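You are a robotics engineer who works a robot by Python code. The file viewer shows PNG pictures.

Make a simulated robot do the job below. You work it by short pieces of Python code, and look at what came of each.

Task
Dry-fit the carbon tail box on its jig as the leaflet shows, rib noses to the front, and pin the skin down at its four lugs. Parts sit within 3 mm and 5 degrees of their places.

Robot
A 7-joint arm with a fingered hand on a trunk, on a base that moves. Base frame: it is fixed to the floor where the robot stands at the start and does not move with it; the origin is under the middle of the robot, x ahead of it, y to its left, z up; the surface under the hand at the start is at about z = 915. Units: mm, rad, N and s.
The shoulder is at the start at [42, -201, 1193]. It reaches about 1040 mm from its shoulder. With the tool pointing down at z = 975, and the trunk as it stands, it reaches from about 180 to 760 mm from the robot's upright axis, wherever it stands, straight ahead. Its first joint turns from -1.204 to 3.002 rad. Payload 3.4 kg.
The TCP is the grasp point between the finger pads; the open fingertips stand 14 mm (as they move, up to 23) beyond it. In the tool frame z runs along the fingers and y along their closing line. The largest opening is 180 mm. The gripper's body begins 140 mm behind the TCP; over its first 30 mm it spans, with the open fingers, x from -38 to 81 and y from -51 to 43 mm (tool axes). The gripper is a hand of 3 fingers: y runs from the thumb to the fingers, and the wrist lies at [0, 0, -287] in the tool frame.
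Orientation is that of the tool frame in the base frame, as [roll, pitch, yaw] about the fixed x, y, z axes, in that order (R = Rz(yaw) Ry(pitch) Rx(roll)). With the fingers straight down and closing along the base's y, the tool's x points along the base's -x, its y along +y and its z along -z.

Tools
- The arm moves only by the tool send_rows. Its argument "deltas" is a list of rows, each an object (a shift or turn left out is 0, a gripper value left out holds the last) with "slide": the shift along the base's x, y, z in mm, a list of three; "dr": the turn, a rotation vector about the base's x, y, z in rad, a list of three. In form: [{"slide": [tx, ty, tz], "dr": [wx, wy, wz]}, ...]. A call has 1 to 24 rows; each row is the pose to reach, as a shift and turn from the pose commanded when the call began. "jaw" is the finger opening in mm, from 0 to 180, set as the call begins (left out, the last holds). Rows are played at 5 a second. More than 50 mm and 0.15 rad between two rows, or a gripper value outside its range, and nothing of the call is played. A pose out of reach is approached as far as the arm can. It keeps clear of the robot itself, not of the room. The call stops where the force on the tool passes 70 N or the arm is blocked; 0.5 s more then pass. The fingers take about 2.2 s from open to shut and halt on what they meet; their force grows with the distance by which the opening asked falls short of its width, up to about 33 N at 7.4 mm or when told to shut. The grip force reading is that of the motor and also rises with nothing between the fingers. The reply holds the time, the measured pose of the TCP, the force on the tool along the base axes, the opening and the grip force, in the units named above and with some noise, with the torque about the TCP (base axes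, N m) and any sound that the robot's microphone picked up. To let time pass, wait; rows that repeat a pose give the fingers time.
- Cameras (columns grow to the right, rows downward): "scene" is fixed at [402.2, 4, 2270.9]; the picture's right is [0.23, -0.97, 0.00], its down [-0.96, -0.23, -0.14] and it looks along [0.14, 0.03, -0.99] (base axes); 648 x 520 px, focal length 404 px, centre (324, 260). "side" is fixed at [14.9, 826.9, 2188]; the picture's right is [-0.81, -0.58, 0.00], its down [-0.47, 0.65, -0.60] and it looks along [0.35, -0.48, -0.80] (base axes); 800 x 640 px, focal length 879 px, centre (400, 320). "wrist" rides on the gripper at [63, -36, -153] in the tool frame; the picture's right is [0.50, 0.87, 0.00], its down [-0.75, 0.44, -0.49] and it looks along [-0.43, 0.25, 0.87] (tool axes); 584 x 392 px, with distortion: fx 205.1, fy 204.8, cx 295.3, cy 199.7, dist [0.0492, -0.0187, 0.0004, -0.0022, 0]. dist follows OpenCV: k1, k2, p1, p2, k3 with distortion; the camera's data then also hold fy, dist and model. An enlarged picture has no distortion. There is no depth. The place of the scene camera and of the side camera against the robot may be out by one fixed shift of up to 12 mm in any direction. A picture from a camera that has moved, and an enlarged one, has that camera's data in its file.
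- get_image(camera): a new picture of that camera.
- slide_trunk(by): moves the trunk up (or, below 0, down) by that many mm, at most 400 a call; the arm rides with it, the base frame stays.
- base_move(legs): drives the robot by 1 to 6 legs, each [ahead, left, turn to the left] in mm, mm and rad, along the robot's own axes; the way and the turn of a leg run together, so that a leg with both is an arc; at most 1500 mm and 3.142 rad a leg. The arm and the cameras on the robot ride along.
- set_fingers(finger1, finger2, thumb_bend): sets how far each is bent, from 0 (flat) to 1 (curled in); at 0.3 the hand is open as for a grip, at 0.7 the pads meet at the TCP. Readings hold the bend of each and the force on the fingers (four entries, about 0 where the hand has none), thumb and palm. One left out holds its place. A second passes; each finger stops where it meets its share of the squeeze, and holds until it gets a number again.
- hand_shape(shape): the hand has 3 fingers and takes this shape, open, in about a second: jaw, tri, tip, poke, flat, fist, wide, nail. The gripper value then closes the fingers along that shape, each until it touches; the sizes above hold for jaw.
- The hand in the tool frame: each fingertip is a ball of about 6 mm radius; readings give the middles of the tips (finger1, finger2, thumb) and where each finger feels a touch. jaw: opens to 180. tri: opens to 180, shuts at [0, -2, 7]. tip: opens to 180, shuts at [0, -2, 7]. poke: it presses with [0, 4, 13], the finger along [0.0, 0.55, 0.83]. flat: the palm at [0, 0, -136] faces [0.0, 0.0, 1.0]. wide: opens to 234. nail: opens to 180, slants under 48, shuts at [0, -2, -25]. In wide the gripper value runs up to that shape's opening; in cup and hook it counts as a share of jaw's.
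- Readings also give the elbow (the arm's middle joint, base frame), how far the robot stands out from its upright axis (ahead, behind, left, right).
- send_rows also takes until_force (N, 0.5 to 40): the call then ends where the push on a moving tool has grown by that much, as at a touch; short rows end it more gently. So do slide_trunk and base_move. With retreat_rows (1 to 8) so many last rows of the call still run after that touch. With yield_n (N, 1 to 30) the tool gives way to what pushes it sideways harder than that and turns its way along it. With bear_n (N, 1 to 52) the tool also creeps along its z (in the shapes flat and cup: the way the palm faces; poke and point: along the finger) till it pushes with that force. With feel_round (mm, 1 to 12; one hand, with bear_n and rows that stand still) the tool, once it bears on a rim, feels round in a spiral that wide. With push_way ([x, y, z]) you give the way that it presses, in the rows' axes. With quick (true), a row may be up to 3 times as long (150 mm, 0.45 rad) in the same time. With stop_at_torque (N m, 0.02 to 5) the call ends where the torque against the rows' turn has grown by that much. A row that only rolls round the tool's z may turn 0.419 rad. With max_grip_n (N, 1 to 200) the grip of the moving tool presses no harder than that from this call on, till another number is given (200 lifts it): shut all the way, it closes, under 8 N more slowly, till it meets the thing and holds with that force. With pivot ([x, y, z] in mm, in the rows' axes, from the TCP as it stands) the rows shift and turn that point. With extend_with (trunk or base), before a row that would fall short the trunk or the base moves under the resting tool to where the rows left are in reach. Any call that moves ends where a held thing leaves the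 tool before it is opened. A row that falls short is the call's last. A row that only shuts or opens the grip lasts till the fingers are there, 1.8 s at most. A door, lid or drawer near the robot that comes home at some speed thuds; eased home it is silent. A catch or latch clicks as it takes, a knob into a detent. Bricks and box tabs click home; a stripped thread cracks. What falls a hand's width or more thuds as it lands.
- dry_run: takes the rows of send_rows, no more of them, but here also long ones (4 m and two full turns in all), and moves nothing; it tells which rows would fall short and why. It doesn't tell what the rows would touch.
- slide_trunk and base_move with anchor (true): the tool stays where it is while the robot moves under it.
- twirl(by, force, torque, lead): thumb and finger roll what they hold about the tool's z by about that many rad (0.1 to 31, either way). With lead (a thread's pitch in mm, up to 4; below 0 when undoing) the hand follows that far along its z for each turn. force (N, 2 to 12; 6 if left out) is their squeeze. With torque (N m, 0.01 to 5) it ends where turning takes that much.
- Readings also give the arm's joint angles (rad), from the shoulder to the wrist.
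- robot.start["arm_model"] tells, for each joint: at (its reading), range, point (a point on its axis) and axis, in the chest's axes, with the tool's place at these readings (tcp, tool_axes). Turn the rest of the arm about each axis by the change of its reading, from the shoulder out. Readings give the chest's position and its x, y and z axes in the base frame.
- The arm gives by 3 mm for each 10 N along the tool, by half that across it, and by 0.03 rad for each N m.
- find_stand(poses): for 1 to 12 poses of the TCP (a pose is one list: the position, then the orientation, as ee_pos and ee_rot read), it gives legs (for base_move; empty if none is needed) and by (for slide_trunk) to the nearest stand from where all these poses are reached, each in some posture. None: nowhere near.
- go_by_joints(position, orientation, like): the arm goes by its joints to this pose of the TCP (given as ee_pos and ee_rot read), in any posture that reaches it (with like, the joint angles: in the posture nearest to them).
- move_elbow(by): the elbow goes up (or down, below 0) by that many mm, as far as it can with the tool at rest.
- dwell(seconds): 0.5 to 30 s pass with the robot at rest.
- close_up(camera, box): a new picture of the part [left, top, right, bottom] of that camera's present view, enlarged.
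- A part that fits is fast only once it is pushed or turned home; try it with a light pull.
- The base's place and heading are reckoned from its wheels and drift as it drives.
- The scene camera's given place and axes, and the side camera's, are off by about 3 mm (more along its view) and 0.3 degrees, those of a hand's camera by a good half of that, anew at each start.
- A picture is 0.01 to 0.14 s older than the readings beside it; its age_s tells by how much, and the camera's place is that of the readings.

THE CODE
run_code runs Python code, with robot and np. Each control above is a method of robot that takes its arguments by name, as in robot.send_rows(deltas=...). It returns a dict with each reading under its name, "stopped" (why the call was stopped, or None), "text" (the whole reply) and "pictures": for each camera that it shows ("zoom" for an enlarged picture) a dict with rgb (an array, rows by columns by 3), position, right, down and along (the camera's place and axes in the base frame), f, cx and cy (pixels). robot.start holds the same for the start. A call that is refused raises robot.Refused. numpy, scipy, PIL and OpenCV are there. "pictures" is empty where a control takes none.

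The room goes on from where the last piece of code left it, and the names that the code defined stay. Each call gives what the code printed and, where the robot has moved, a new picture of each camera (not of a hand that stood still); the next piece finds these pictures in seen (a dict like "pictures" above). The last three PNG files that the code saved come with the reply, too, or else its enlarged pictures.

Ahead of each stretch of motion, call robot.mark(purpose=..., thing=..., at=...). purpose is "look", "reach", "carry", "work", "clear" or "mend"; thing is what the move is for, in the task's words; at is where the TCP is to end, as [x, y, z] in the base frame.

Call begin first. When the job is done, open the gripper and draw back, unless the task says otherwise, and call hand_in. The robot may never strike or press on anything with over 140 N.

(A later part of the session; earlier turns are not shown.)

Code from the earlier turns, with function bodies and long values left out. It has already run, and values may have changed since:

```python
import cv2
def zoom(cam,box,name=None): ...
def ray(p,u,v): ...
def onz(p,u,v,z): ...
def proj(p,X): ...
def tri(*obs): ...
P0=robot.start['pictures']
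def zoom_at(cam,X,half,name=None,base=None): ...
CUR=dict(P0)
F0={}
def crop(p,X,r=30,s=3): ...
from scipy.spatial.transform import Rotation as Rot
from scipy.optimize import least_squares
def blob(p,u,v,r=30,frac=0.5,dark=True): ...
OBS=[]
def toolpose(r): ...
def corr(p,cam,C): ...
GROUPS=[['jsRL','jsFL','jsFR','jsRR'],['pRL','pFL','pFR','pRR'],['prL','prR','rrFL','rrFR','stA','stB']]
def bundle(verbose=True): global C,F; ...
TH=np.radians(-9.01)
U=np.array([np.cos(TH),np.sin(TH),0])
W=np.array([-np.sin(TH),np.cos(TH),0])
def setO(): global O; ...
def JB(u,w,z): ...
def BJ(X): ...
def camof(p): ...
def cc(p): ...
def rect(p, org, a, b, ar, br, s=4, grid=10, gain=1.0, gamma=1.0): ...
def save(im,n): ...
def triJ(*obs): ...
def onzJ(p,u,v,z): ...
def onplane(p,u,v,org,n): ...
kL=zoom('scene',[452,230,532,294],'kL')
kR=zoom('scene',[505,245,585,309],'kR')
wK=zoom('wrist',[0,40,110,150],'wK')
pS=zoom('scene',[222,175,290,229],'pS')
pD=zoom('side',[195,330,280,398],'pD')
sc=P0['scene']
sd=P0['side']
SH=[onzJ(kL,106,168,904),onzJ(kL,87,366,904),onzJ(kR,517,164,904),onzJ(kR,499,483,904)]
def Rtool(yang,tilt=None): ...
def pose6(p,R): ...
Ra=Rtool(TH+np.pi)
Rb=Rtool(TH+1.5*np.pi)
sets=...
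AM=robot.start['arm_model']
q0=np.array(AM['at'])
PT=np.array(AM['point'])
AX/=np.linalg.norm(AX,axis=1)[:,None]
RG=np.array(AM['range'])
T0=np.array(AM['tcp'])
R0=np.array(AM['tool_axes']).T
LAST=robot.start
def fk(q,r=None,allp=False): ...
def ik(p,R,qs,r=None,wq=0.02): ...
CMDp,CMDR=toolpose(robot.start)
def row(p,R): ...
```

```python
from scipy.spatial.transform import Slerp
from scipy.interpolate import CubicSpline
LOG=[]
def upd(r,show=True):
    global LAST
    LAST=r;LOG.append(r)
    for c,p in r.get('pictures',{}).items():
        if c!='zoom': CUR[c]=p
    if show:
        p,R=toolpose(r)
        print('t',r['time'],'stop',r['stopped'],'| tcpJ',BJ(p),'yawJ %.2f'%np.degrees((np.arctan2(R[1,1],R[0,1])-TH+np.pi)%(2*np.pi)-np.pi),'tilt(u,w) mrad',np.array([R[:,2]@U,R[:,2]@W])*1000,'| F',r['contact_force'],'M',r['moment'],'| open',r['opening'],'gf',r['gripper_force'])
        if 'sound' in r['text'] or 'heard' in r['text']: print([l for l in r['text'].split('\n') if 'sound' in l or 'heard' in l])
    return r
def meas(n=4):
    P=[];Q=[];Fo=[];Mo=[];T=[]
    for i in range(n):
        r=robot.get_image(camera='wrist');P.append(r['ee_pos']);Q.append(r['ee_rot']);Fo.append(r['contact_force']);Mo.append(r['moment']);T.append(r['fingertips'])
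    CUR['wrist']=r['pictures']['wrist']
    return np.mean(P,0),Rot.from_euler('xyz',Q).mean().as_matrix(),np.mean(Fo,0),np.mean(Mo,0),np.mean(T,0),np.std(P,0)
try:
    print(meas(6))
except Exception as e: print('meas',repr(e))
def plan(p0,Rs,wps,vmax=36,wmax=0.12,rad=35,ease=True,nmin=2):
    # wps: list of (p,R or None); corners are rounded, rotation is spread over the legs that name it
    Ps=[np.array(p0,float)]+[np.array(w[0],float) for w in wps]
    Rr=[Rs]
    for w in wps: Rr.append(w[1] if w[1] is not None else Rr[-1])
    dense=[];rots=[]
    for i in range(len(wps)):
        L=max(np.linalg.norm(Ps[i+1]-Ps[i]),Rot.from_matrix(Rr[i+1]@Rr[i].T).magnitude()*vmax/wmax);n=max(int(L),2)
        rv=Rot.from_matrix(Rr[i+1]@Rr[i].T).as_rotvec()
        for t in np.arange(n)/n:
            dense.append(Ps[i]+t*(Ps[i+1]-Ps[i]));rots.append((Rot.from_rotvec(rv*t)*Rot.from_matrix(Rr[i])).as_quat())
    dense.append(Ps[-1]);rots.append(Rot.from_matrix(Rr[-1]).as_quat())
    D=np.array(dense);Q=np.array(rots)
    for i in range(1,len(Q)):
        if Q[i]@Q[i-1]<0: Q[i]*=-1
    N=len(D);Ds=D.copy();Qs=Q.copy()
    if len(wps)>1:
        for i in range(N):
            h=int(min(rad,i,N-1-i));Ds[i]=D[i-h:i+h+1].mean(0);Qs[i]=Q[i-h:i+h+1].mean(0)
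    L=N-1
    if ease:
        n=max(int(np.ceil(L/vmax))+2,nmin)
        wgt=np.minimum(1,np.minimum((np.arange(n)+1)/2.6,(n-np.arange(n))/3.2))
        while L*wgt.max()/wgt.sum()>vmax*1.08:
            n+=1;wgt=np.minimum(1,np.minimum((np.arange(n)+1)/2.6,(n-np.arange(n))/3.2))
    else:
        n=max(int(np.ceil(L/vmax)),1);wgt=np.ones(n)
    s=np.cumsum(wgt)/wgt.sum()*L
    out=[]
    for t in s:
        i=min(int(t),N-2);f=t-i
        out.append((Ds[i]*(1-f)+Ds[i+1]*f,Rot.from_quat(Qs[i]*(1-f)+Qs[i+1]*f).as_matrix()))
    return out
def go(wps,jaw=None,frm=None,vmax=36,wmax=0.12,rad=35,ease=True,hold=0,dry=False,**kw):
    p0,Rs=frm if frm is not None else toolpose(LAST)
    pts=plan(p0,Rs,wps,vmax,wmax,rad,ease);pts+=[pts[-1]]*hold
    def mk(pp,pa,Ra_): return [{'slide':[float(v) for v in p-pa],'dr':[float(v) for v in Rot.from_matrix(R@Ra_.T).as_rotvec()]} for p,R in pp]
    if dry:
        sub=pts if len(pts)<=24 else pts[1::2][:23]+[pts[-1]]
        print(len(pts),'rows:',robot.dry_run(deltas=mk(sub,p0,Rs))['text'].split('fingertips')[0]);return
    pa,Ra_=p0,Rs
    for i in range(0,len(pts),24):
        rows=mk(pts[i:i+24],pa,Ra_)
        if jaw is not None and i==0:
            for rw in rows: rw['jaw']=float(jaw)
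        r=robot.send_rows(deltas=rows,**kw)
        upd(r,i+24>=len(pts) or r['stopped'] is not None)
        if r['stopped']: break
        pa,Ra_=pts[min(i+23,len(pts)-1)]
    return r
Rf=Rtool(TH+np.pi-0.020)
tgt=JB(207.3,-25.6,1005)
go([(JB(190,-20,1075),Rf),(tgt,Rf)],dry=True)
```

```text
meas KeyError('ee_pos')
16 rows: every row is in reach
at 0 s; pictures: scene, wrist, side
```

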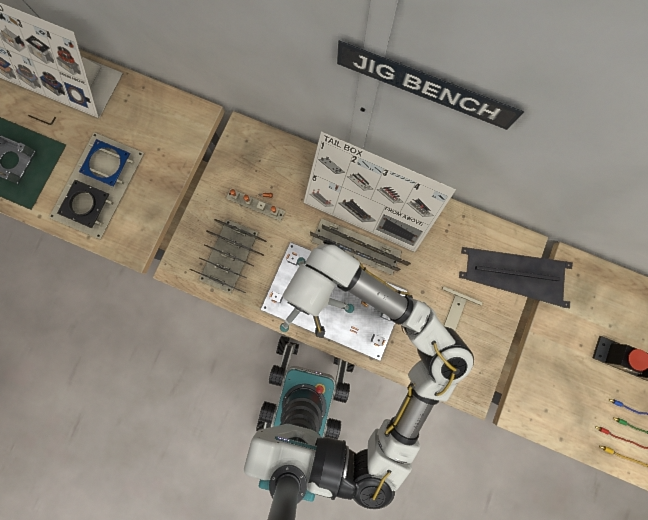

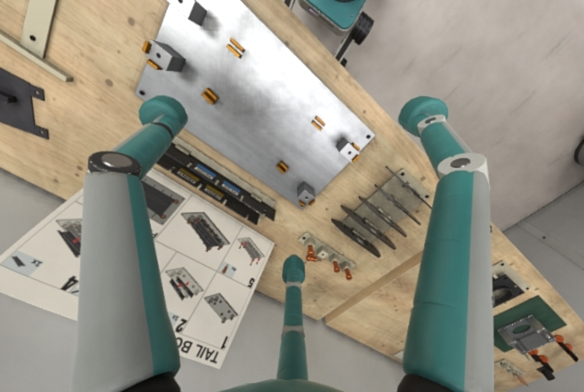

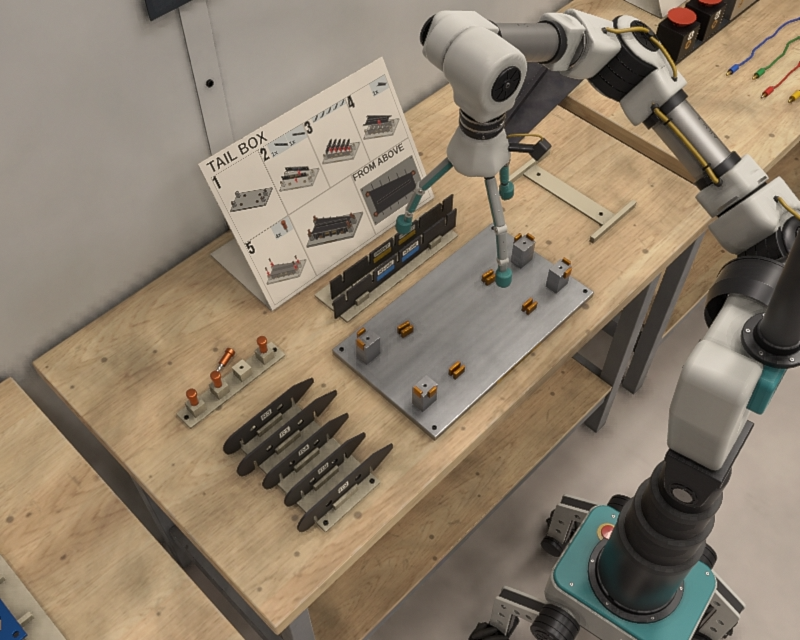

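```python
import inspect
try: print(inspect.signature(robot.send_rows), robot.send_rows.__doc__)
except Exception as e: print(e)
robot.mark(purpose='reach',thing='front spar',at=[float(v) for v in JB(207.3,-25.6,945)])
try:
    r=go([(JB(190,-20,1075),Rf),(tgt,Rf)],jaw=22)
    print(r['text'])
except robot.Refused as e: print('refused',e)
```

```text
(**given) None
refused a row must be an object with the names that the interface gives
at 0 s; pictures: none, as the robot has not moved
```

```python
def go(wps,jaw=None,frm=None,vmax=36,wmax=0.12,rad=35,ease=True,hold=0,dry=False,show=True,**kw):
    p0,Rs=frm if frm is not None else toolpose(LAST)
    pts=plan(p0,Rs,wps,vmax,wmax,rad,ease);pts+=[pts[-1]]*hold
    def mk(pp,pa,Ra_): return [{'slide':[float(v) for v in p-pa],'dr':[float(v) for v in Rot.from_matrix(R@Ra_.T).as_rotvec()]} for p,R in pp]
    if dry:
        sub=pts if len(pts)<=24 else pts[1::2][:23]+[pts[-1]]
        print(len(pts),'rows:',robot.dry_run(deltas=mk(sub,p0,Rs))['text'].split('fingertips')[0]);return
    pa,Ra_=p0,Rs
    for i in range(0,len(pts),24):
        rows=mk(pts[i:i+24],pa,Ra_)
        k=dict(kw)
        if jaw is not None and i==0: k['jaw']=float(jaw)
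        r=robot.send_rows(deltas=rows,**k)
        upd(r,show and (i+24>=len(pts) or r['stopped'] is not None))
        if r['stopped']: break
        pa,Ra_=pts[min(i+23,len(pts)-1)]
    return r
r=go([(JB(190,-20,1075),Rf),(tgt,Rf)],jaw=22)
print(r['text']);print(r['pictures'].keys())
```

```text
t 4.5 stop None | tcpJ [ 208.07  -23.13 1005.1 ] yawJ 178.46 tilt(u,w) mrad [1.81 7.95] | F [-0.2, -0.3, 0.5] M [0.01, -0.02, 0.01] | open 21.0 gf 0.1
time: 4.5
ee_pos: [668.4, -68.9, 1005.1]
ee_rot: [-3.14, 0.008, -1.755]
contact_force: [-0.2, -0.3, 0.5]
moment: [0.01, -0.02, 0.01]
opening: 21.0
gripper_force: 0.1
shape: jaw
bend: [0.65, 0.65, 0.65]
finger forces: [0.0, 0.0, 0.0, 0.1, 0.0, 0.0]
fingertips: [[14.8, 9.2, 7.6], [-15.2, 8.1, 7.8], [-0.3, -17.4, 8.3]]
joint angles: [1.819, 0.379, -1.614, 1.045, -1.44, 1.663, 0.853]
elbow: [406.0, -314.3, 1256.1]
joints allow a turn about the tool's z of: [2.094, -3.84]
trunk travel left (down, up): [-300.0, 242.0]
robot x, y, heading: [0.1, -0.4, 0.002]
stands out: [756.0, 256.0, 237.0, 391.0]
chest position: [26.1, -4.0, 1193.3]
chest axes: [[0.9971, 0.0002, -0.076], [0.0, 1.0, 0.0031], [0.076, -0.0031, 0.9971]]
dict_keys([])
at 5 s; pictures: scene, wrist, side
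```

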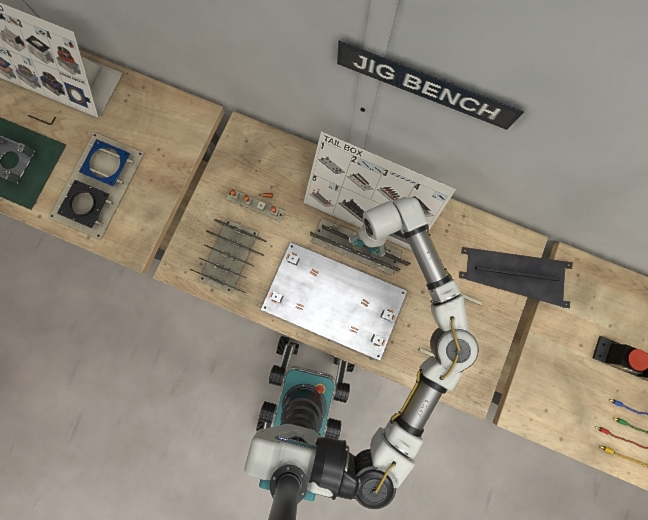

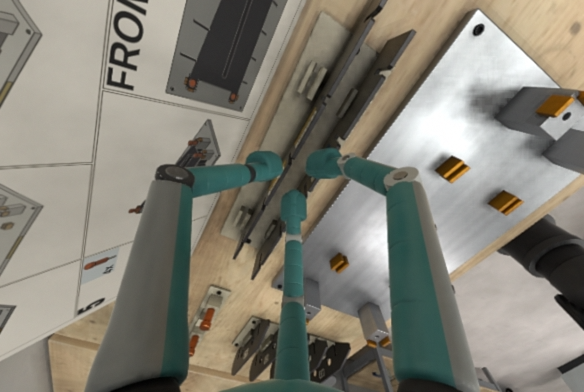

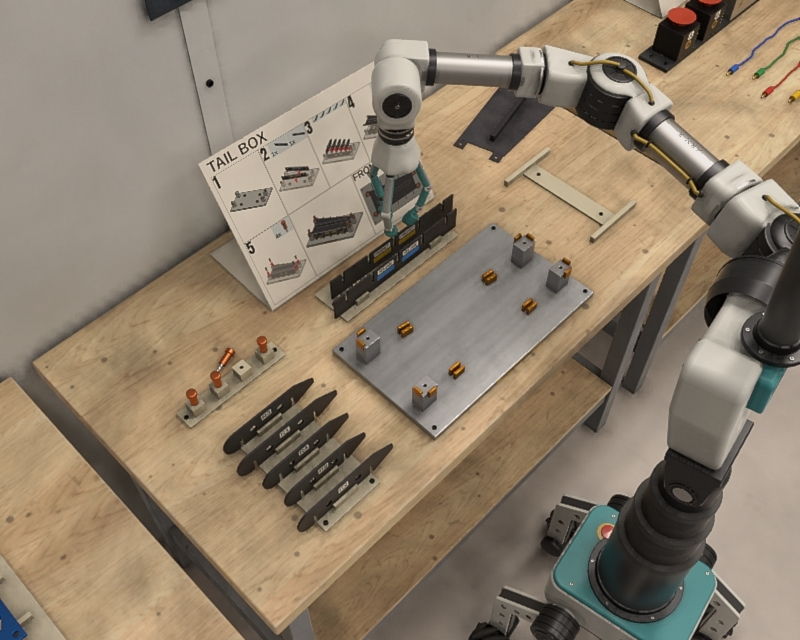

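```python
def fresh():
    for c in('scene','side','wrist'): CUR[c]=robot.get_image(camera=c)['pictures'][c]
for i in range(4):
    p=robot.get_image(camera='wrist')['pictures']['wrist'];print(p['position'],p['along']*1000,p['right']*1000)
fresh()
a=zoom('side',[355,150,455,260],'hA');b=zoom('wrist',[220,115,380,250],'hW');c=zoom('scene',[335,210,405,270],'hS')
```

```text
[ 690.  -137.6 1158.9] [-164.3  471.2 -866.6] [-942.3 -334.7   -3.4]
[ 690.  -137.6 1158.9] [-164.3  471.2 -866.6] [-942.3 -334.7   -3.4]
[ 690.  -137.6 1158.9] [-164.3  471.2 -866.6] [-942.3 -334.7   -3.4]
[ 690.  -137.6 1158.9] [-164.3  471.2 -866.6] [-942.3 -334.7   -3.4]
at 5 s; pictures: hA.png, hW.png, hS.png
```

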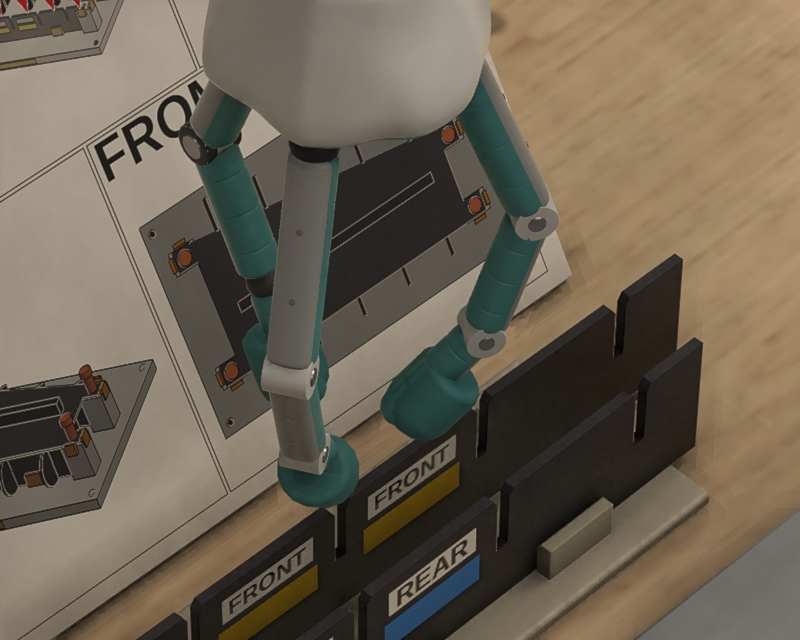

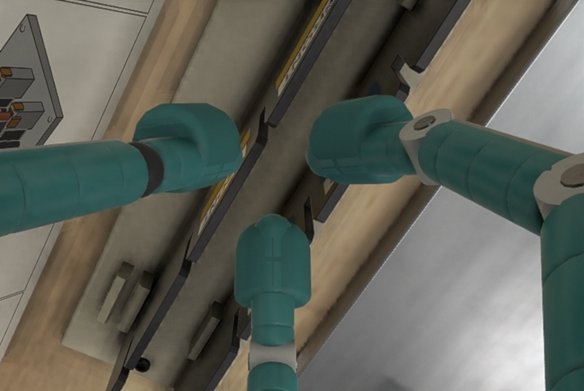

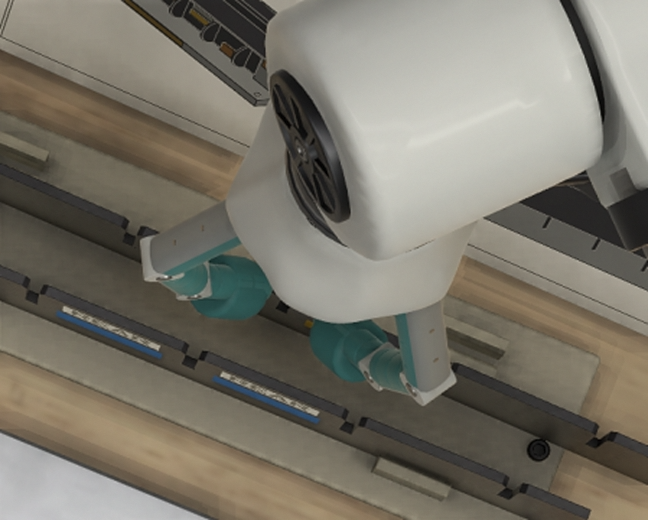

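```python
for r,p in((robot.start,P0['wrist']),(LAST,CUR['wrist'])):
    t,R=toolpose(r);print(R.T@(p['position']-t),R.T@p['along']*1000,R.T@p['right']*1000)
F0['srL']=JB(200.1,140,906.2);F0['srR']=JB(200.1,-140,906.2)
F0['rrRL']=JB(105,440.2,906.2);F0['rrRR']=JB(105,340.2,906.2)
GROUPS[2]+=['srL','srR','rrRL','rrRR']
def findblob(p,X,dia=8.5,search=1.0):
    q=cc(p);u,v=proj(q,X)[0]
    d=dia*p['f']/((X-q['position'])@q['along'])
    H,Wd=p['rgb'].shape[:2]
    if not(d*0.6<u<Wd-d*0.6 and d*0.6<v<H-d*0.6): return None
    g=p['rgb'].astype(np.float32).mean(2)
    dog=cv2.GaussianBlur(g,(0,0),d*0.25)/(cv2.GaussianBlur(g,(0,0),d*0.6)+5)
    yy,xx=np.mgrid[:H,:Wd];m=np.hypot(xx-u,yy-v)<search*d
    i=np.argmin(np.where(m,dog,9));y,x=divmod(i,Wd)
    try:
        x,y,A,B=blob(p,x,y,int(d*0.95)+2)
        x,y,A,B=blob(p,x,y,int(d*0.95)+2)
    except Exception as e: return None
    return x,y,A/d,B/d,u,v,d
def gather(cam,names,view=0,name='feat',search=1.0):
    out={};tiles=[]
    for k in names:
        X=F0[k];q=cc(CUR[cam])
        if (X-q['position'])@q['along']<20: continue
        u,v=proj(q,X)[0];H,Wd=CUR[cam]['rgb'].shape[:2]
        if not(3<u<Wd-3 and 3<v<H-3): continue
        p=zoom_at(cam,X,{'scene':54,'side':66,'wrist':48}[cam])
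        b=findblob(p,X,7.0 if k[0]=='p' and k not in('prL','prR') else 8.5,search)
        if b is None: continue
        x,y,A,B,u,v,d=b;out[k]=[cam,p,k,x,y,0.7 if cam!='wrist' else 1.0,view]
        s=50/d;M=np.array([[s,0,-s*u+80],[0,s,-s*v+80]]);c=cv2.warpAffine(p['rgb'],M,(160,160),flags=cv2.INTER_CUBIC)
        cv2.drawMarker(c,(80,80),(0,255,0),0,8,1);cv2.drawMarker(c,(int(80+s*(x-u)),int(80+s*(y-v))),(255,0,0),1,8,1)
        cv2.putText(c,'%s %s %.2f %.2f'%(cam[:2],k,A,B),(2,12),0,0.42,(255,0,255),1);tiles.append(c)
    return out,tiles
def sheet(tiles,name='feat'):
    tiles=list(tiles)
    while len(tiles)%8: tiles.append(np.zeros((160,160,3),np.uint8))
    save(np.vstack([np.hstack(tiles[i:i+8]) for i in range(0,len(tiles),8)]),name)
g1,t1=gather('scene',['jsRR','pRR','stA','stB','srL','srR','rrRL','rrRR'])
g2,t2=gather('side',['jsRR'])
g3,t3=gather('wrist',list(F0),1)
sheet(t1+t2+t3)
```

```text
[  61.42  -36.46 -152.97] [-427.6   245.34  870.01] [499.62 866.2    1.28]
[  62.35  -34.06 -154.25] [-426.19  249.21  869.64] [501.64 865.05  -1.99]
Traceback (most recent call last):
  File "code25", line 43, in <module>
    sheet(t1+t2+t3)
    ~~~~~^^^^^^^^^^
  File "code25", line 39, in sheet
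    save(np.vstack([np.hstack(tiles[i:i+8]) for i in range(0,len(tiles),8)]),name)
         ~~~~~~~~~^^^^^^^^^^^^^^^^^^^^^^^^^^^^^^^^^^^^^^^^^^^^^^^^^^^^^^^^^^
ValueError: need at least one array to concatenate
at 5 s; pictures: 133_zoom.png, 134_zoom.png, 135_zoom.png
```

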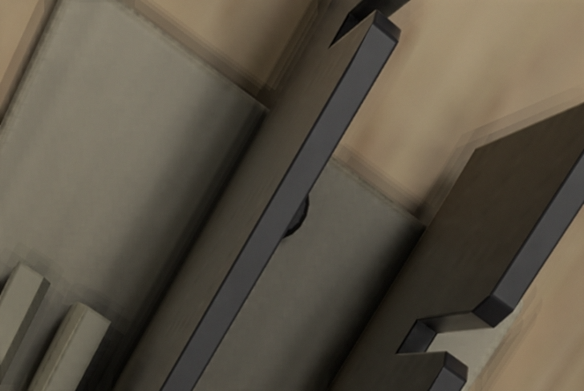

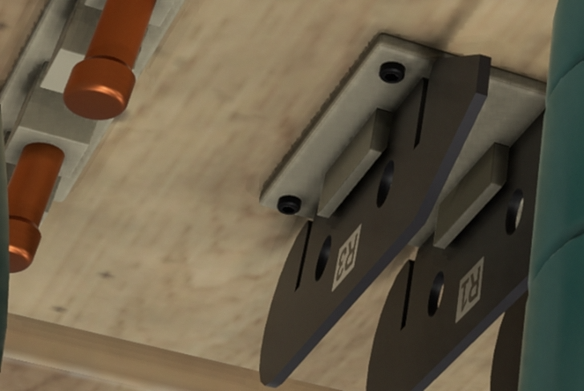

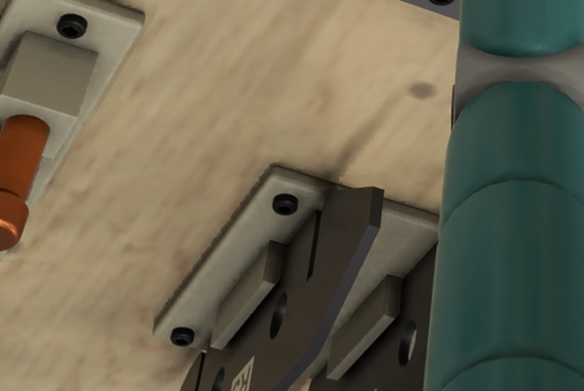

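```python
_blob=blob
def blob(p,u,v,r=30,frac=0.5,dark=True): return _blob(p,float(u),float(v),r,frac,dark)
g1,t1=gather('scene',['jsRR','pRR','stA','stB','srL','srR','rrRL','rrRR'])
g2,t2=gather('side',['jsRR'])
g3,t3=gather('wrist',list(F0),1)
sheet(t1+t2+t3)
```

```text
at 5 s; pictures: feat.png
```

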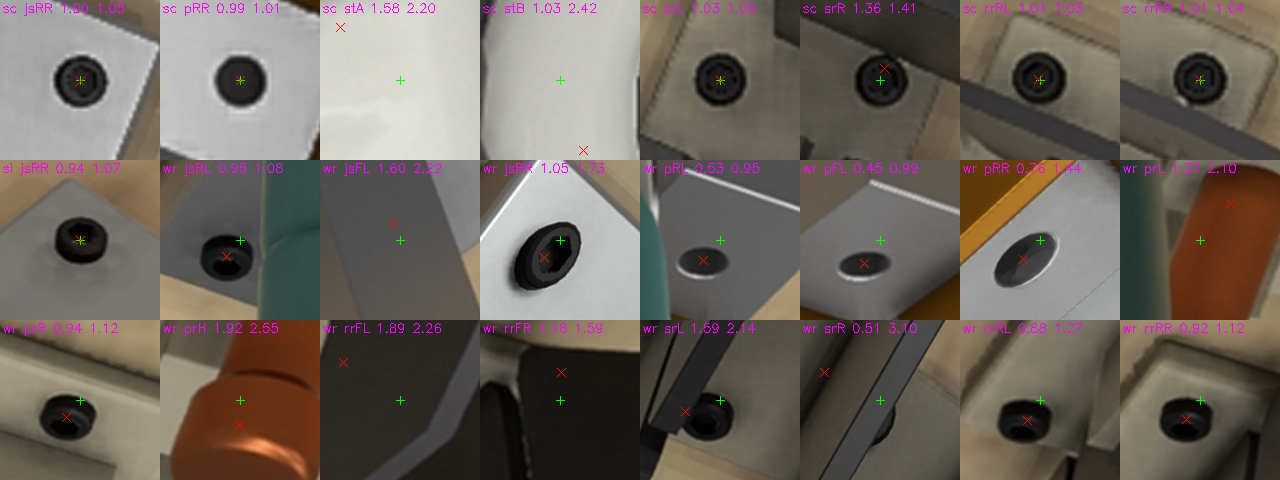

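```python
OBS+=[g1[k] for k in('jsRR','pRR','srL','rrRL','rrRR')]+[g2['jsRR']]+[g3[k] for k in('jsRL','jsRR','pRL','pFL','pRR','prR','rrRL','rrRR')]
for o in OBS:
    if o[0]=='wrist' and o[2] in('jsRR','stA'): o[5]=2.0
Fold={k:v.copy() for k,v in F.items()}
V=bundle()
for k in Fold: print(k,F[k]-Fold[k])
```

```text
cost 7.86390653761467 59
[-1.09 -0.34  1.52 -0.19 -1.21 -8.83  0.75 -0.31  1.51  1.46  2.59 -0.05  1.8   0.89  0.8  -0.98  0.41  1.07 -1.75  2.76 -4.17]
jsFL [387.68 206.26 916.77] [0.69 0.68 1.9 ]
jsFR [ 324.62 -193.48  916.76] [0.93 1.09 1.9 ]
jsRL [608.33 171.53 916.75] [0.58 0.59 1.9 ]
jsRR [ 545.19 -228.08  916.74] [0.78 1.02 1.9 ]
pFL [430.02 174.27 965.81] [0.62 0.62 1.86]
pFR [ 374.73 -176.24  965.76] [0.85 1.   1.86]
pRL [563.01 153.28 965.72] [0.55 0.55 1.86]
pRR [ 458.39 -189.34  965.78] [0.76 0.93 1.85]
prH [718.51 307.52 928.39] [0.76 0.71 1.99]
prL [737.46 427.69 907.84] [0.97 0.92 1.93]
prR [707.46 236.76 907.83] [0.69 0.66 1.92]
rrFL [431.51 438.62 907.84] [0.82 0.89 1.93]
rrFR [415.96 340.14 907.82] [0.74 0.77 1.93]
rrRL [638.01 406.21 907.84] [0.79 0.9  1.93]
rrRR [622.55 307.65 907.85] [0.68 0.77 1.93]
srL [685.03  95.76 907.84] [0.73 0.72 1.93]
stA [ 553.52 -417.88  907.84] [1.04 1.46 1.93]
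stB [ 396.01 -393.2   907.84] [1.09 1.49 1.93]
view 0 [ 0.01  0.16 -0.1  -1.08  0.22  0.35]
view 1 [ 0.08 -0.1   0.12  0.76 -0.12 -0.09]
jsFL [0.05 1.63 1.45]
jsFR [0.65 3.07 1.44]
jsRL [-0.71  1.95  1.45]
jsRR [-0.25  3.45  1.42]
pFL [-0.1   1.82  1.4 ]
pFR [0.43 3.1  1.37]
pRL [-0.56  1.98  1.35]
pRR [0.08 3.2  1.38]
prH [-1.29  1.56  1.5 ]
prL [-1.47  1.13  1.59]
prR [-1.21  1.8   1.59]
rrFL [-0.33  0.82  1.59]
rrFR [-0.19  1.17  1.59]
stA [-0.09  4.29  1.6 ]
stB [0.52 3.98 1.59]
at 5 s; pictures: none, as the robot has not moved
```

```python
MJ={'jsFL':(-112,203,915.3),'jsFR':(-112,-203,915.3),'jsRL':(112,203,915.3),'jsRR':(112,-203,915.3),
'pFL':(-65,178,964.35),'pFR':(-65,-178,964.35),'pRL':(70,178,964.35),'pRR':(20,-178,964.35),
'prH':(200,355,926.85),'prL':(200,477,906.25),'prR':(200,283,906.25),'rrFL':(-105,440,906.25),'rrFR':(-105,340,906.25),'rrRL':(105,440,906.25),'rrRR':(105,340,906.25),
'stA':(150,-390,906.25),'stB':(-10,-390,906.25),'srL':(200,140,906.25),'srR':(200,-140,906.25)}
F0={k:JB(*v) for k,v in MJ.items()};F=F0
def adj(p,d):
    q=dict(p);A=np.c_[p['right'],p['down'],p['along']];U_,_,Vt=np.linalg.svd(A);A=U_@Vt
    q['position']=p['position']+d[:3];A=Rot.from_rotvec(np.array(d[3:])*1e-3).as_matrix()@A
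    q['right'],q['down'],q['along']=A.T;return q
def pnp(obs,d0=None,prior=30,verbose=True):
    d0=np.zeros(6) if d0 is None else d0
    def res(d): return np.r_[np.concatenate([(proj(adj(o[1],d),F0[o[2]])[0]-o[3:5])/o[5] for o in obs]),(d-d0)/prior]
    s=least_squares(res,d0,loss='soft_l1',f_scale=1.5)
    sd=np.sqrt(np.diag(np.linalg.inv(s.jac.T@s.jac)))
    if verbose: print('d',s.x,'sd',sd,'\n  res',{o[2]:tuple(np.round(s.fun[2*i:2*i+2]*o[5],1).tolist()) for i,o in enumerate(obs)})
    return s.x
DC={}
for cam in('scene','side'): DC[cam]=pnp([o for o in OBS if o[0]==cam])
DW={}
for vw in(0,1): DW[vw]=pnp([o for o in OBS if o[0]=='wrist' and o[6]==vw])
```

```text
d [-0.05  5.39 -2.33 -2.87  1.31  7.98] sd [3.48 2.3  0.63 1.64 2.58 0.37] 
  res {'jsRL': (-0.0, 0.1), 'jsFL': (0.1, 0.0), 'jsFR': (-0.1, -0.0), 'pRL': (-0.0, -0.1), 'pFL': (-0.0, -0.0), 'pFR': (-0.2, -0.1), 'prR': (0.2, 0.2), 'prH': (-0.1, -0.1), 'rrFL': (-0.1, 0.3), 'rrFR': (-0.0, 0.4), 'stA': (0.0, 0.1), 'jsRR': (0.1, -0.0), 'pRR': (-0.1, -0.1), 'srL': (-0.0, -0.1), 'rrRL': (0.1, -0.2), 'rrRR': (0.1, -0.2)}
d [-2.76  2.86 -3.8  -3.22  0.39 -2.43] sd [1.12 0.65 0.91 0.54 0.83 0.27] 
  res {'jsRL': (0.1, -0.1), 'jsFL': (0.2, 0.0), 'jsFR': (-0.0, -0.0), 'pRL': (-0.1, 0.0), 'pFL': (-0.5, 0.1), 'pFR': (-0.3, 0.1), 'pRR': (-0.3, 0.1), 'prL': (-0.2, -0.1), 'prH': (-0.2, 0.1), 'rrFL': (0.3, 0.0), 'rrFR': (0.4, -0.1), 'stA': (0.3, 0.0), 'stB': (0.2, 0.1), 'jsRR': (0.1, -0.2)}
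d [ 0.21  0.17  0.02  1.55 -0.7  -1.72] sd [0.58 0.46 0.24 0.8  1.28 0.39] 
  res {'jsFL': (-0.2, 0.2), 'jsRR': (-0.1, -0.6), 'pRL': (0.2, 0.3), 'pFL': (-0.1, -0.0), 'pRR': (0.1, 0.0), 'prR': (-0.2, -0.2), 'prH': (-0.2, 0.2), 'rrFL': (0.2, -0.3), 'rrFR': (0.2, -0.1), 'stA': (0.1, -0.5)}
d [-1.69 -2.64 -1.09 -0.21 -0.11 -1.62] sd [0.47 0.46 0.39 1.   1.51 0.9 ] 
  res {'jsRL': (0.5, 0.5), 'jsRR': (1.9, -1.1), 'pRL': (-0.2, 0.9), 'pFL': (-0.2, 0.1), 'pRR': (-0.6, -0.2), 'prR': (0.7, -0.2), 'rrRL': (-0.4, -0.3), 'rrRR': (-0.1, -0.3)}
at 5 s; pictures: none, as the robot has not moved
```

```python
WD=DW[1].copy()
def cc(p):
    cam=camof(p)
    if cam!='wrist': return adj(p,DC[cam])
    return adj(p,WCORR.get(tuple(np.round(p['position'],1)),WD))
WCORR={tuple(np.round(P0['wrist']['position'],1)):DW[0],tuple(np.round(CUR['wrist']['position'],1)):DW[1]}
E_t=np.array([62.6,-35.9,-153.3]);_a=np.array([-427,247,870.]);_a/=np.linalg.norm(_a);_r=np.array([500.5,865.7,0.]);_r-=_a*(_a@_r);_r/=np.linalg.norm(_r)
E_R=np.c_[_r,np.cross(_a,_r),_a]
def toolfromcam(q):
    A=np.c_[q['right'],q['down'],q['along']];R=A@E_R.T;return q['position']-R@E_t,R
def desc(p,R): return 'J %s yaw %.2f tilt %s'%(BJ(p),np.degrees((np.arctan2(R[1,1],R[0,1])-TH+np.pi)%(2*np.pi)-np.pi),np.array([R[:,2]@U,R[:,2]@W])*1000)
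print('read ',desc(*toolpose(LAST)));print('given',desc(*toolfromcam(adj(CUR['wrist'],np.zeros(6)))));print('pnp  ',desc(*toolfromcam(cc(CUR['wrist']))))
print('start read ',desc(*toolpose(robot.start)));print('given',desc(*toolfromcam(adj(P0['wrist'],np.zeros(6)))));print('pnp  ',desc(*toolfromcam(cc(P0['wrist']))))
def drawballs(p,pts,rad=6,s=1.6,gamma=0.7):
    im=cv2.resize((255*(p['rgb']/255.)**gamma).astype(np.uint8),None,fx=s,fy=s,interpolation=cv2.INTER_CUBIC);q=cc(p)
    for X in pts:
        d=X-q['position'];d/=np.linalg.norm(d);e1=np.cross(d,[0.3,0.5,0.8]);e1/=np.linalg.norm(e1);e2=np.cross(d,e1)
        t=np.linspace(0,2*np.pi,25)[:,None];uv=proj(q,X+rad*(np.cos(t)*e1+np.sin(t)*e2))
        for u,v in uv: cv2.circle(im,(int((u+.5)*s*8),int((v+.5)*s*8)),6,(255,0,0),-1,cv2.LINE_AA,3)
    return im
tp,tR=toolfromcam(cc(CUR['wrist']));tips=np.array(LAST['fingertips'])@tR.T+tp
print([BJ(t) for t in tips])
pw=zoom('wrist',[245,135,345,215]);ps=zoom('side',[370,190,436,243]);psc=zoom('scene',[345,225,399,268])
save(drawballs(pw,tips,s=2),'r1');save(drawballs(ps,tips,s=1.3),'r2');save(drawballs(psc,tips),'r3')
```

```text
read  J [ 208.07  -23.13 1005.1 ] yaw 178.46 tilt [1.81 7.95]
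given J [ 205.87  -22.95 1006.08] yaw 178.53 tilt [-0.11  7.49]
pnp   J [ 204.73  -25.8  1004.98] yaw 178.44 tilt [0.04 7.3 ]
start read  J [ -36.19   59.54 1222.6 ] yaw 99.10 tilt [-3.21  1.1 ]
given J [ -34.78   58.92 1222.25] yaw 99.04 tilt [-2.56 -0.14]
pnp   J [ -34.45   59.28 1222.37] yaw 98.94 tilt [-2.11  1.51]
[array([195.13, -40.29, 997.28]), array([197.05, -10.33, 997.29]), array([222.14, -25.92, 996.68])]
at 5 s; pictures: r1.png, r2.png, r3.png
```

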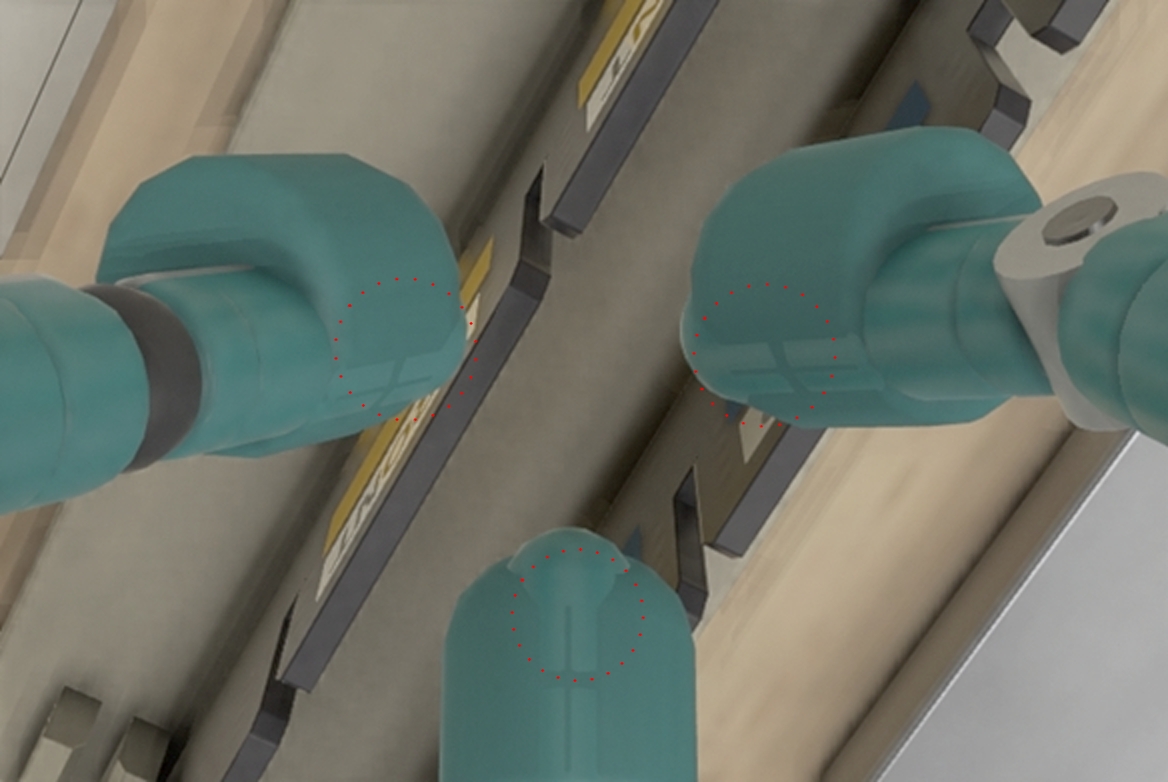

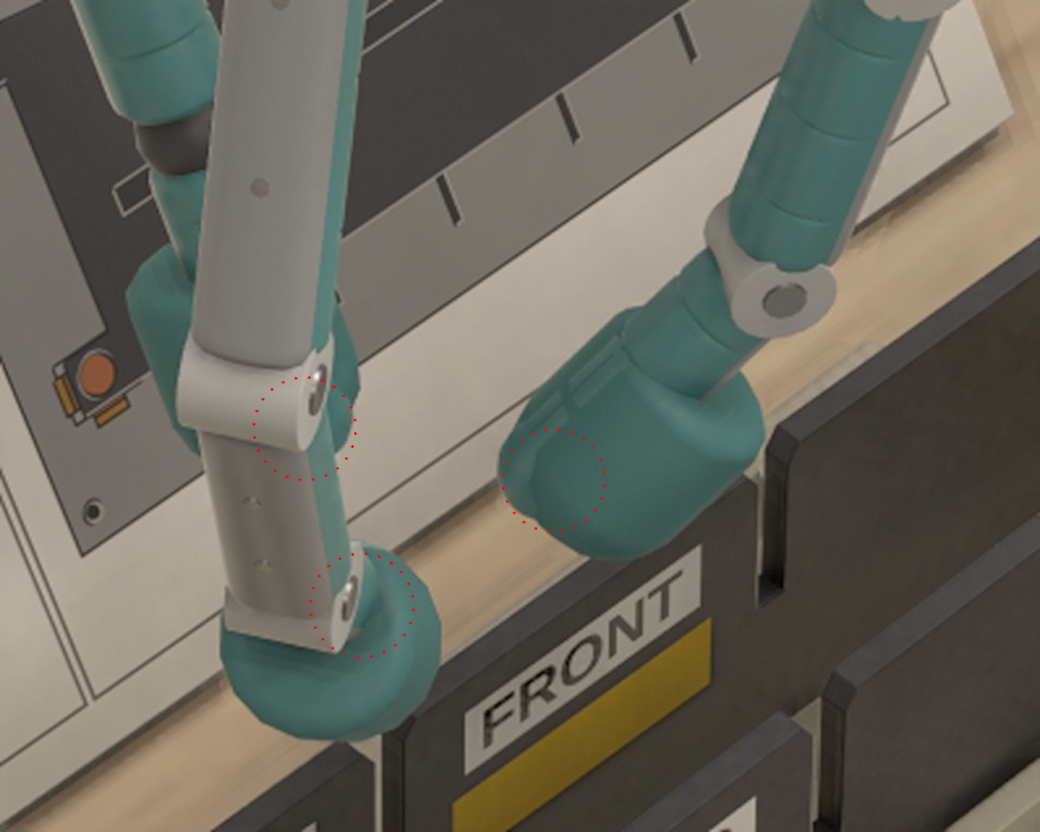

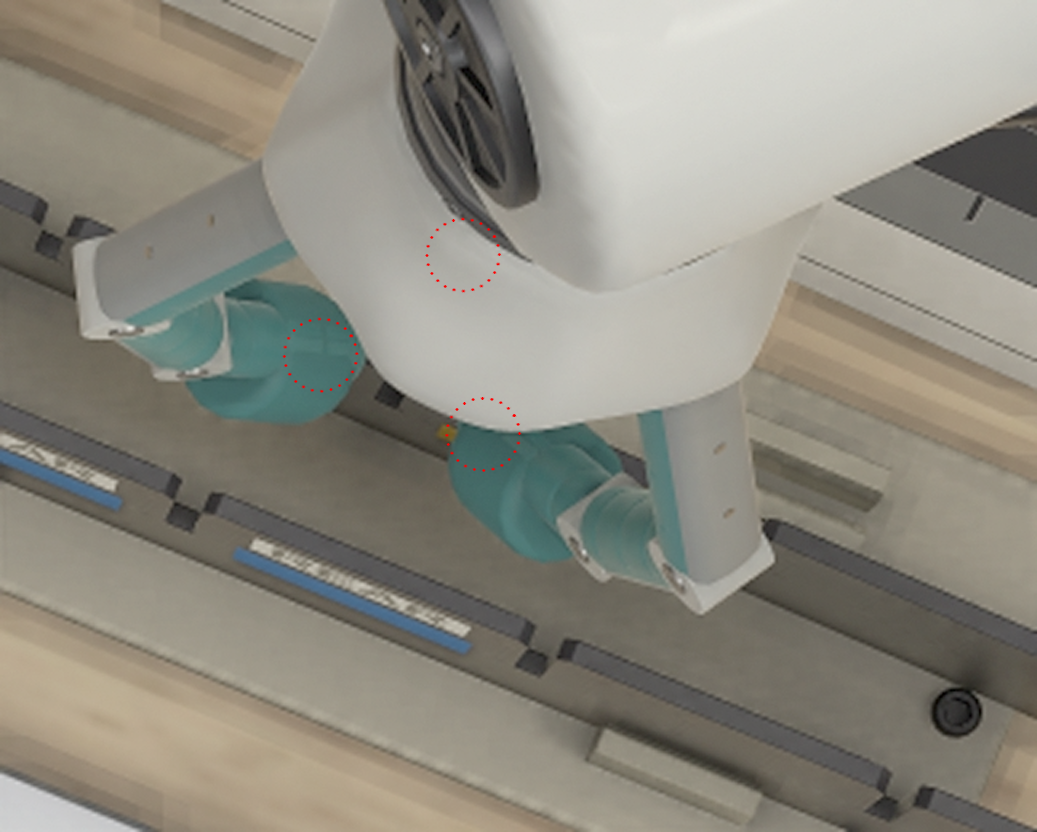

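```python
E_t=np.array([61.6,-34.3,-154.2])
EST=toolfromcam(cc(CUR['wrist']));print(desc(*EST))
def mv(wps,**kw):
    # move relative to my best estimate of the true tool pose
    global EST
    before=toolpose(LAST);e0=EST
    r=go(wps,frm=EST,**kw)
    if kw.get('dry'): return
    if r['stopped']:
        after=toolpose(r);EST=(e0[0]+after[0]-before[0],after[1]@before[1].T@e0[1])
    else:
        Rl=e0[1]
        for w in wps:
            if w[1] is not None: Rl=w[1]
        EST=(np.array(wps[-1][0],float),Rl)
    return r
def expect_axes(p,X,dia):
    t=np.linspace(0,2*np.pi,24,endpoint=False)[:,None]
    uv=proj(cc(p),X+dia/2*(np.cos(t)*U+np.sin(t)*W)).astype(np.float32)
    return sorted(cv2.fitEllipse(uv)[1])
def locate(names=None,search=0.9,show=False,verbose=True,setest=True):
    global WD,EST
    CUR['wrist']=robot.get_image(camera='wrist')['pictures']['wrist']
    key=tuple(np.round(CUR['wrist']['position'],1))
    g,t=gather('wrist',names or list(F0),0,search=search)
    good=[]
    for k,o in g.items():
        hole=k[0]=='p' and k not in('prL','prR');dia=7.0 if hole else 8.5
        b=findblob(o[1],F0[k],dia,search);ea,eb=expect_axes(o[1],F0[k],dia);A,B=b[2]*b[6],b[3]*b[6]
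        ok=(0.85<A/ea<1.1 and 0.88<B/eb<1.1) if hole else (0.9<A/ea<1.9 and 0.9<B/eb<1.25 and A<1.15*eb)
        if ok: o[5]=max(0.7,b[6]/30);good.append(o)
    if show: sheet(t)
    while len(good)>=3:
        d=pnp(good,WD,prior=np.array([3,3,3,3,3,3.]),verbose=False)
        e=[np.linalg.norm(proj(adj(o[1],d),F0[o[2]])[0]-o[3:5])/o[5] for o in good]
        if max(e)<2.2: break
        good.pop(int(np.argmax(e)))
    if len(good)<3: print('locate: too few marks',[o[2] for o in good]);return None
    d=pnp(good,WD,prior=np.array([3,3,3,3,3,3.]),verbose=verbose)
    WCORR[key]=d;WD=d
    T=toolfromcam(cc(CUR['wrist']))
    print('est  ',desc(*EST));print('read ',desc(*toolpose(LAST)));print('pnp  ',desc(*T))
    if setest: EST=T
    return T
r=mv([(JB(205.7,-25.6,947),Rf)],vmax=16,until_force=8)
T=locate(show=True)
pw=zoom('wrist',[235,125,355,225],'r1')
```

```text
J [ 206.31  -26.84 1004.07] yaw 178.44 tilt [0.04 7.3 ]
t 7.3 stop None | tcpJ [206.64 -23.66 950.2 ] yawJ 179.03 tilt(u,w) mrad [1.61 0.97] | F [0.0, -0.4, -0.2] M [0.01, 0.03, 0.0] | open 21.0 gf 0.0
d [-2.4  -0.39 -0.2  -0.02  1.27 -2.92] sd [1.02 1.08 1.1  2.04 2.4  2.09] 
  res {'jsRL': (0.0, 0.4), 'prR': (0.3, -0.3), 'rrRR': (-0.3, 0.0)}
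est   J [205.7 -25.6 947. ] yaw 178.85 tilt [0. 0.]
read  J [206.64 -23.66 950.2 ] yaw 179.03 tilt [1.61 0.97]
pnp   J [205.87 -25.86 948.56] yaw 178.84 tilt [0.36 1.07]
at 7 s; pictures: scene, wrist, side, feat.png, r1.png
```

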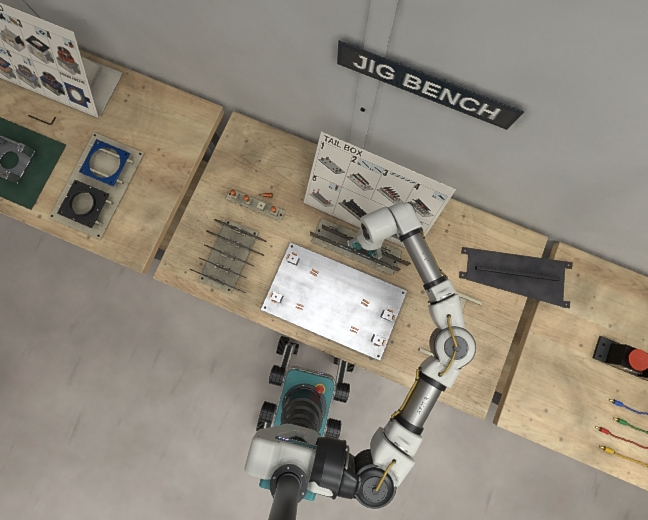

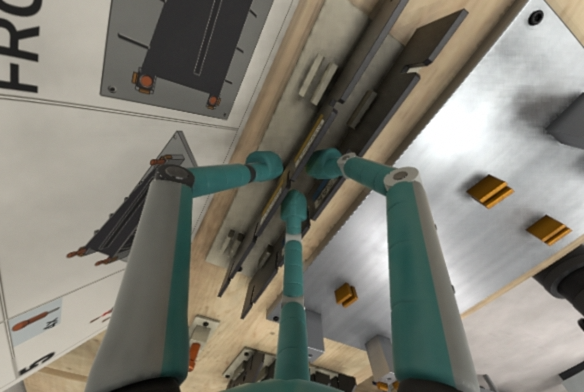

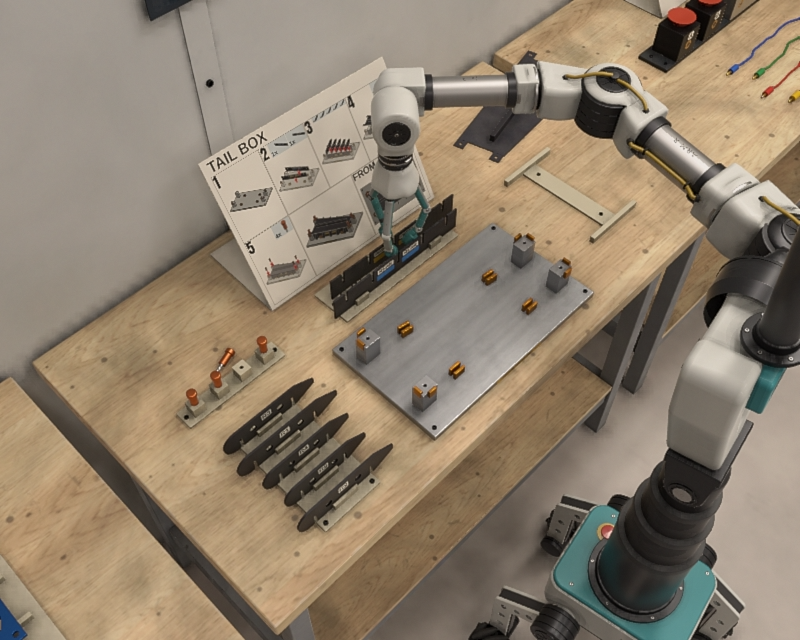

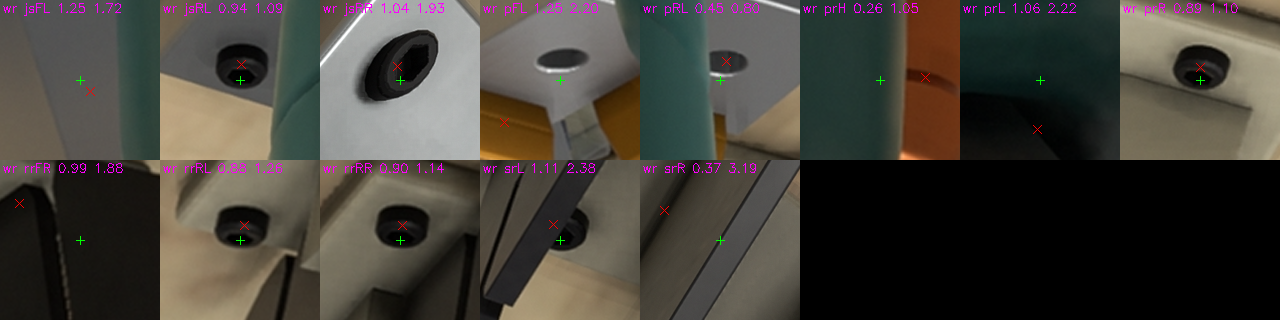

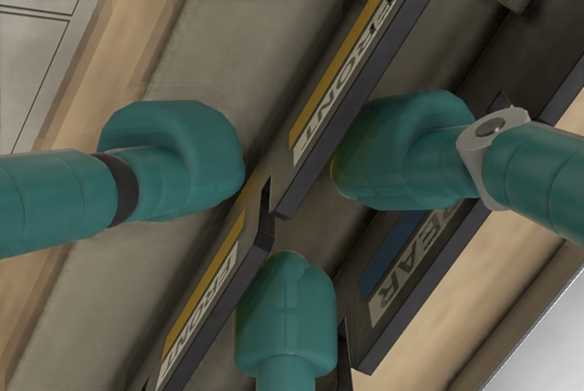

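```python
def grip(jaw,n=1,**kw):
    r=robot.send_rows(deltas=[{'slide':[0,0,0]}]*n,jaw=jaw,**kw);upd(r)
    print('tips',r['fingertips'],'ff',r['finger forces']);print([l for l in r['text'].split('\n') if 'touch' in l or 'feel' in l]);return r
r=grip(0,max_grip_n=25)
print(r['text'])
pw=zoom('wrist',[235,125,355,225],'r1');ps=zoom('side',[320,185,470,320],'r2')
```

```text
t 8.5 stop None | tcpJ [206.43 -23.59 949.9 ] yawJ 179.03 tilt(u,w) mrad [1.61 0.97] | F [0.6, 0.5, 0.0] M [0.02, 0.0, 0.0] | open 1.5 gf 17.7
tips [[4.3, 1.5, 6.1], [-3.7, 2.3, 6.4], [-0.5, -3.9, 6.0]] ff [0.0, 0.0, 0.0, 0.0, 0.0, 0.0]
[]
time: 8.5
ee_pos: [666.7, -69.1, 949.9]
ee_rot: [-3.14, 0.001, -1.745]
contact_force: [0.6, 0.5, 0.0]
mean force: [0.11, -0.03, 0.25]
moment: [0.02, 0.0, 0.0]
opening: 1.5
gripper_force: 17.7
shape: jaw
bend: [0.71, 0.71, 0.71]
finger forces: [0.0, 0.0, 0.0, 0.0, 0.0, 0.0]
fingertips: [[4.3, 1.5, 6.1], [-3.7, 2.3, 6.4], [-0.5, -3.9, 6.0]]
joint angles: [1.765, 0.387, -1.665, 1.077, -1.454, 1.578, 0.86]
elbow: [406.2, -315.0, 1232.0]
joints allow a turn about the tool's z of: [2.094, -3.84]
trunk travel left (down, up): [-300.0, 242.0]
robot x, y, heading: [0.1, -0.4, 0.002]
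stands out: [755.0, 256.0, 237.0, 396.0]
chest position: [27.3, -3.3, 1192.0]
chest axes: [[0.997, 0.0002, -0.0772], [0.0, 1.0, 0.0031], [0.0772, -0.0031, 0.997]]
at 9 s; pictures: scene, wrist, side, r1.png, r2.png
```

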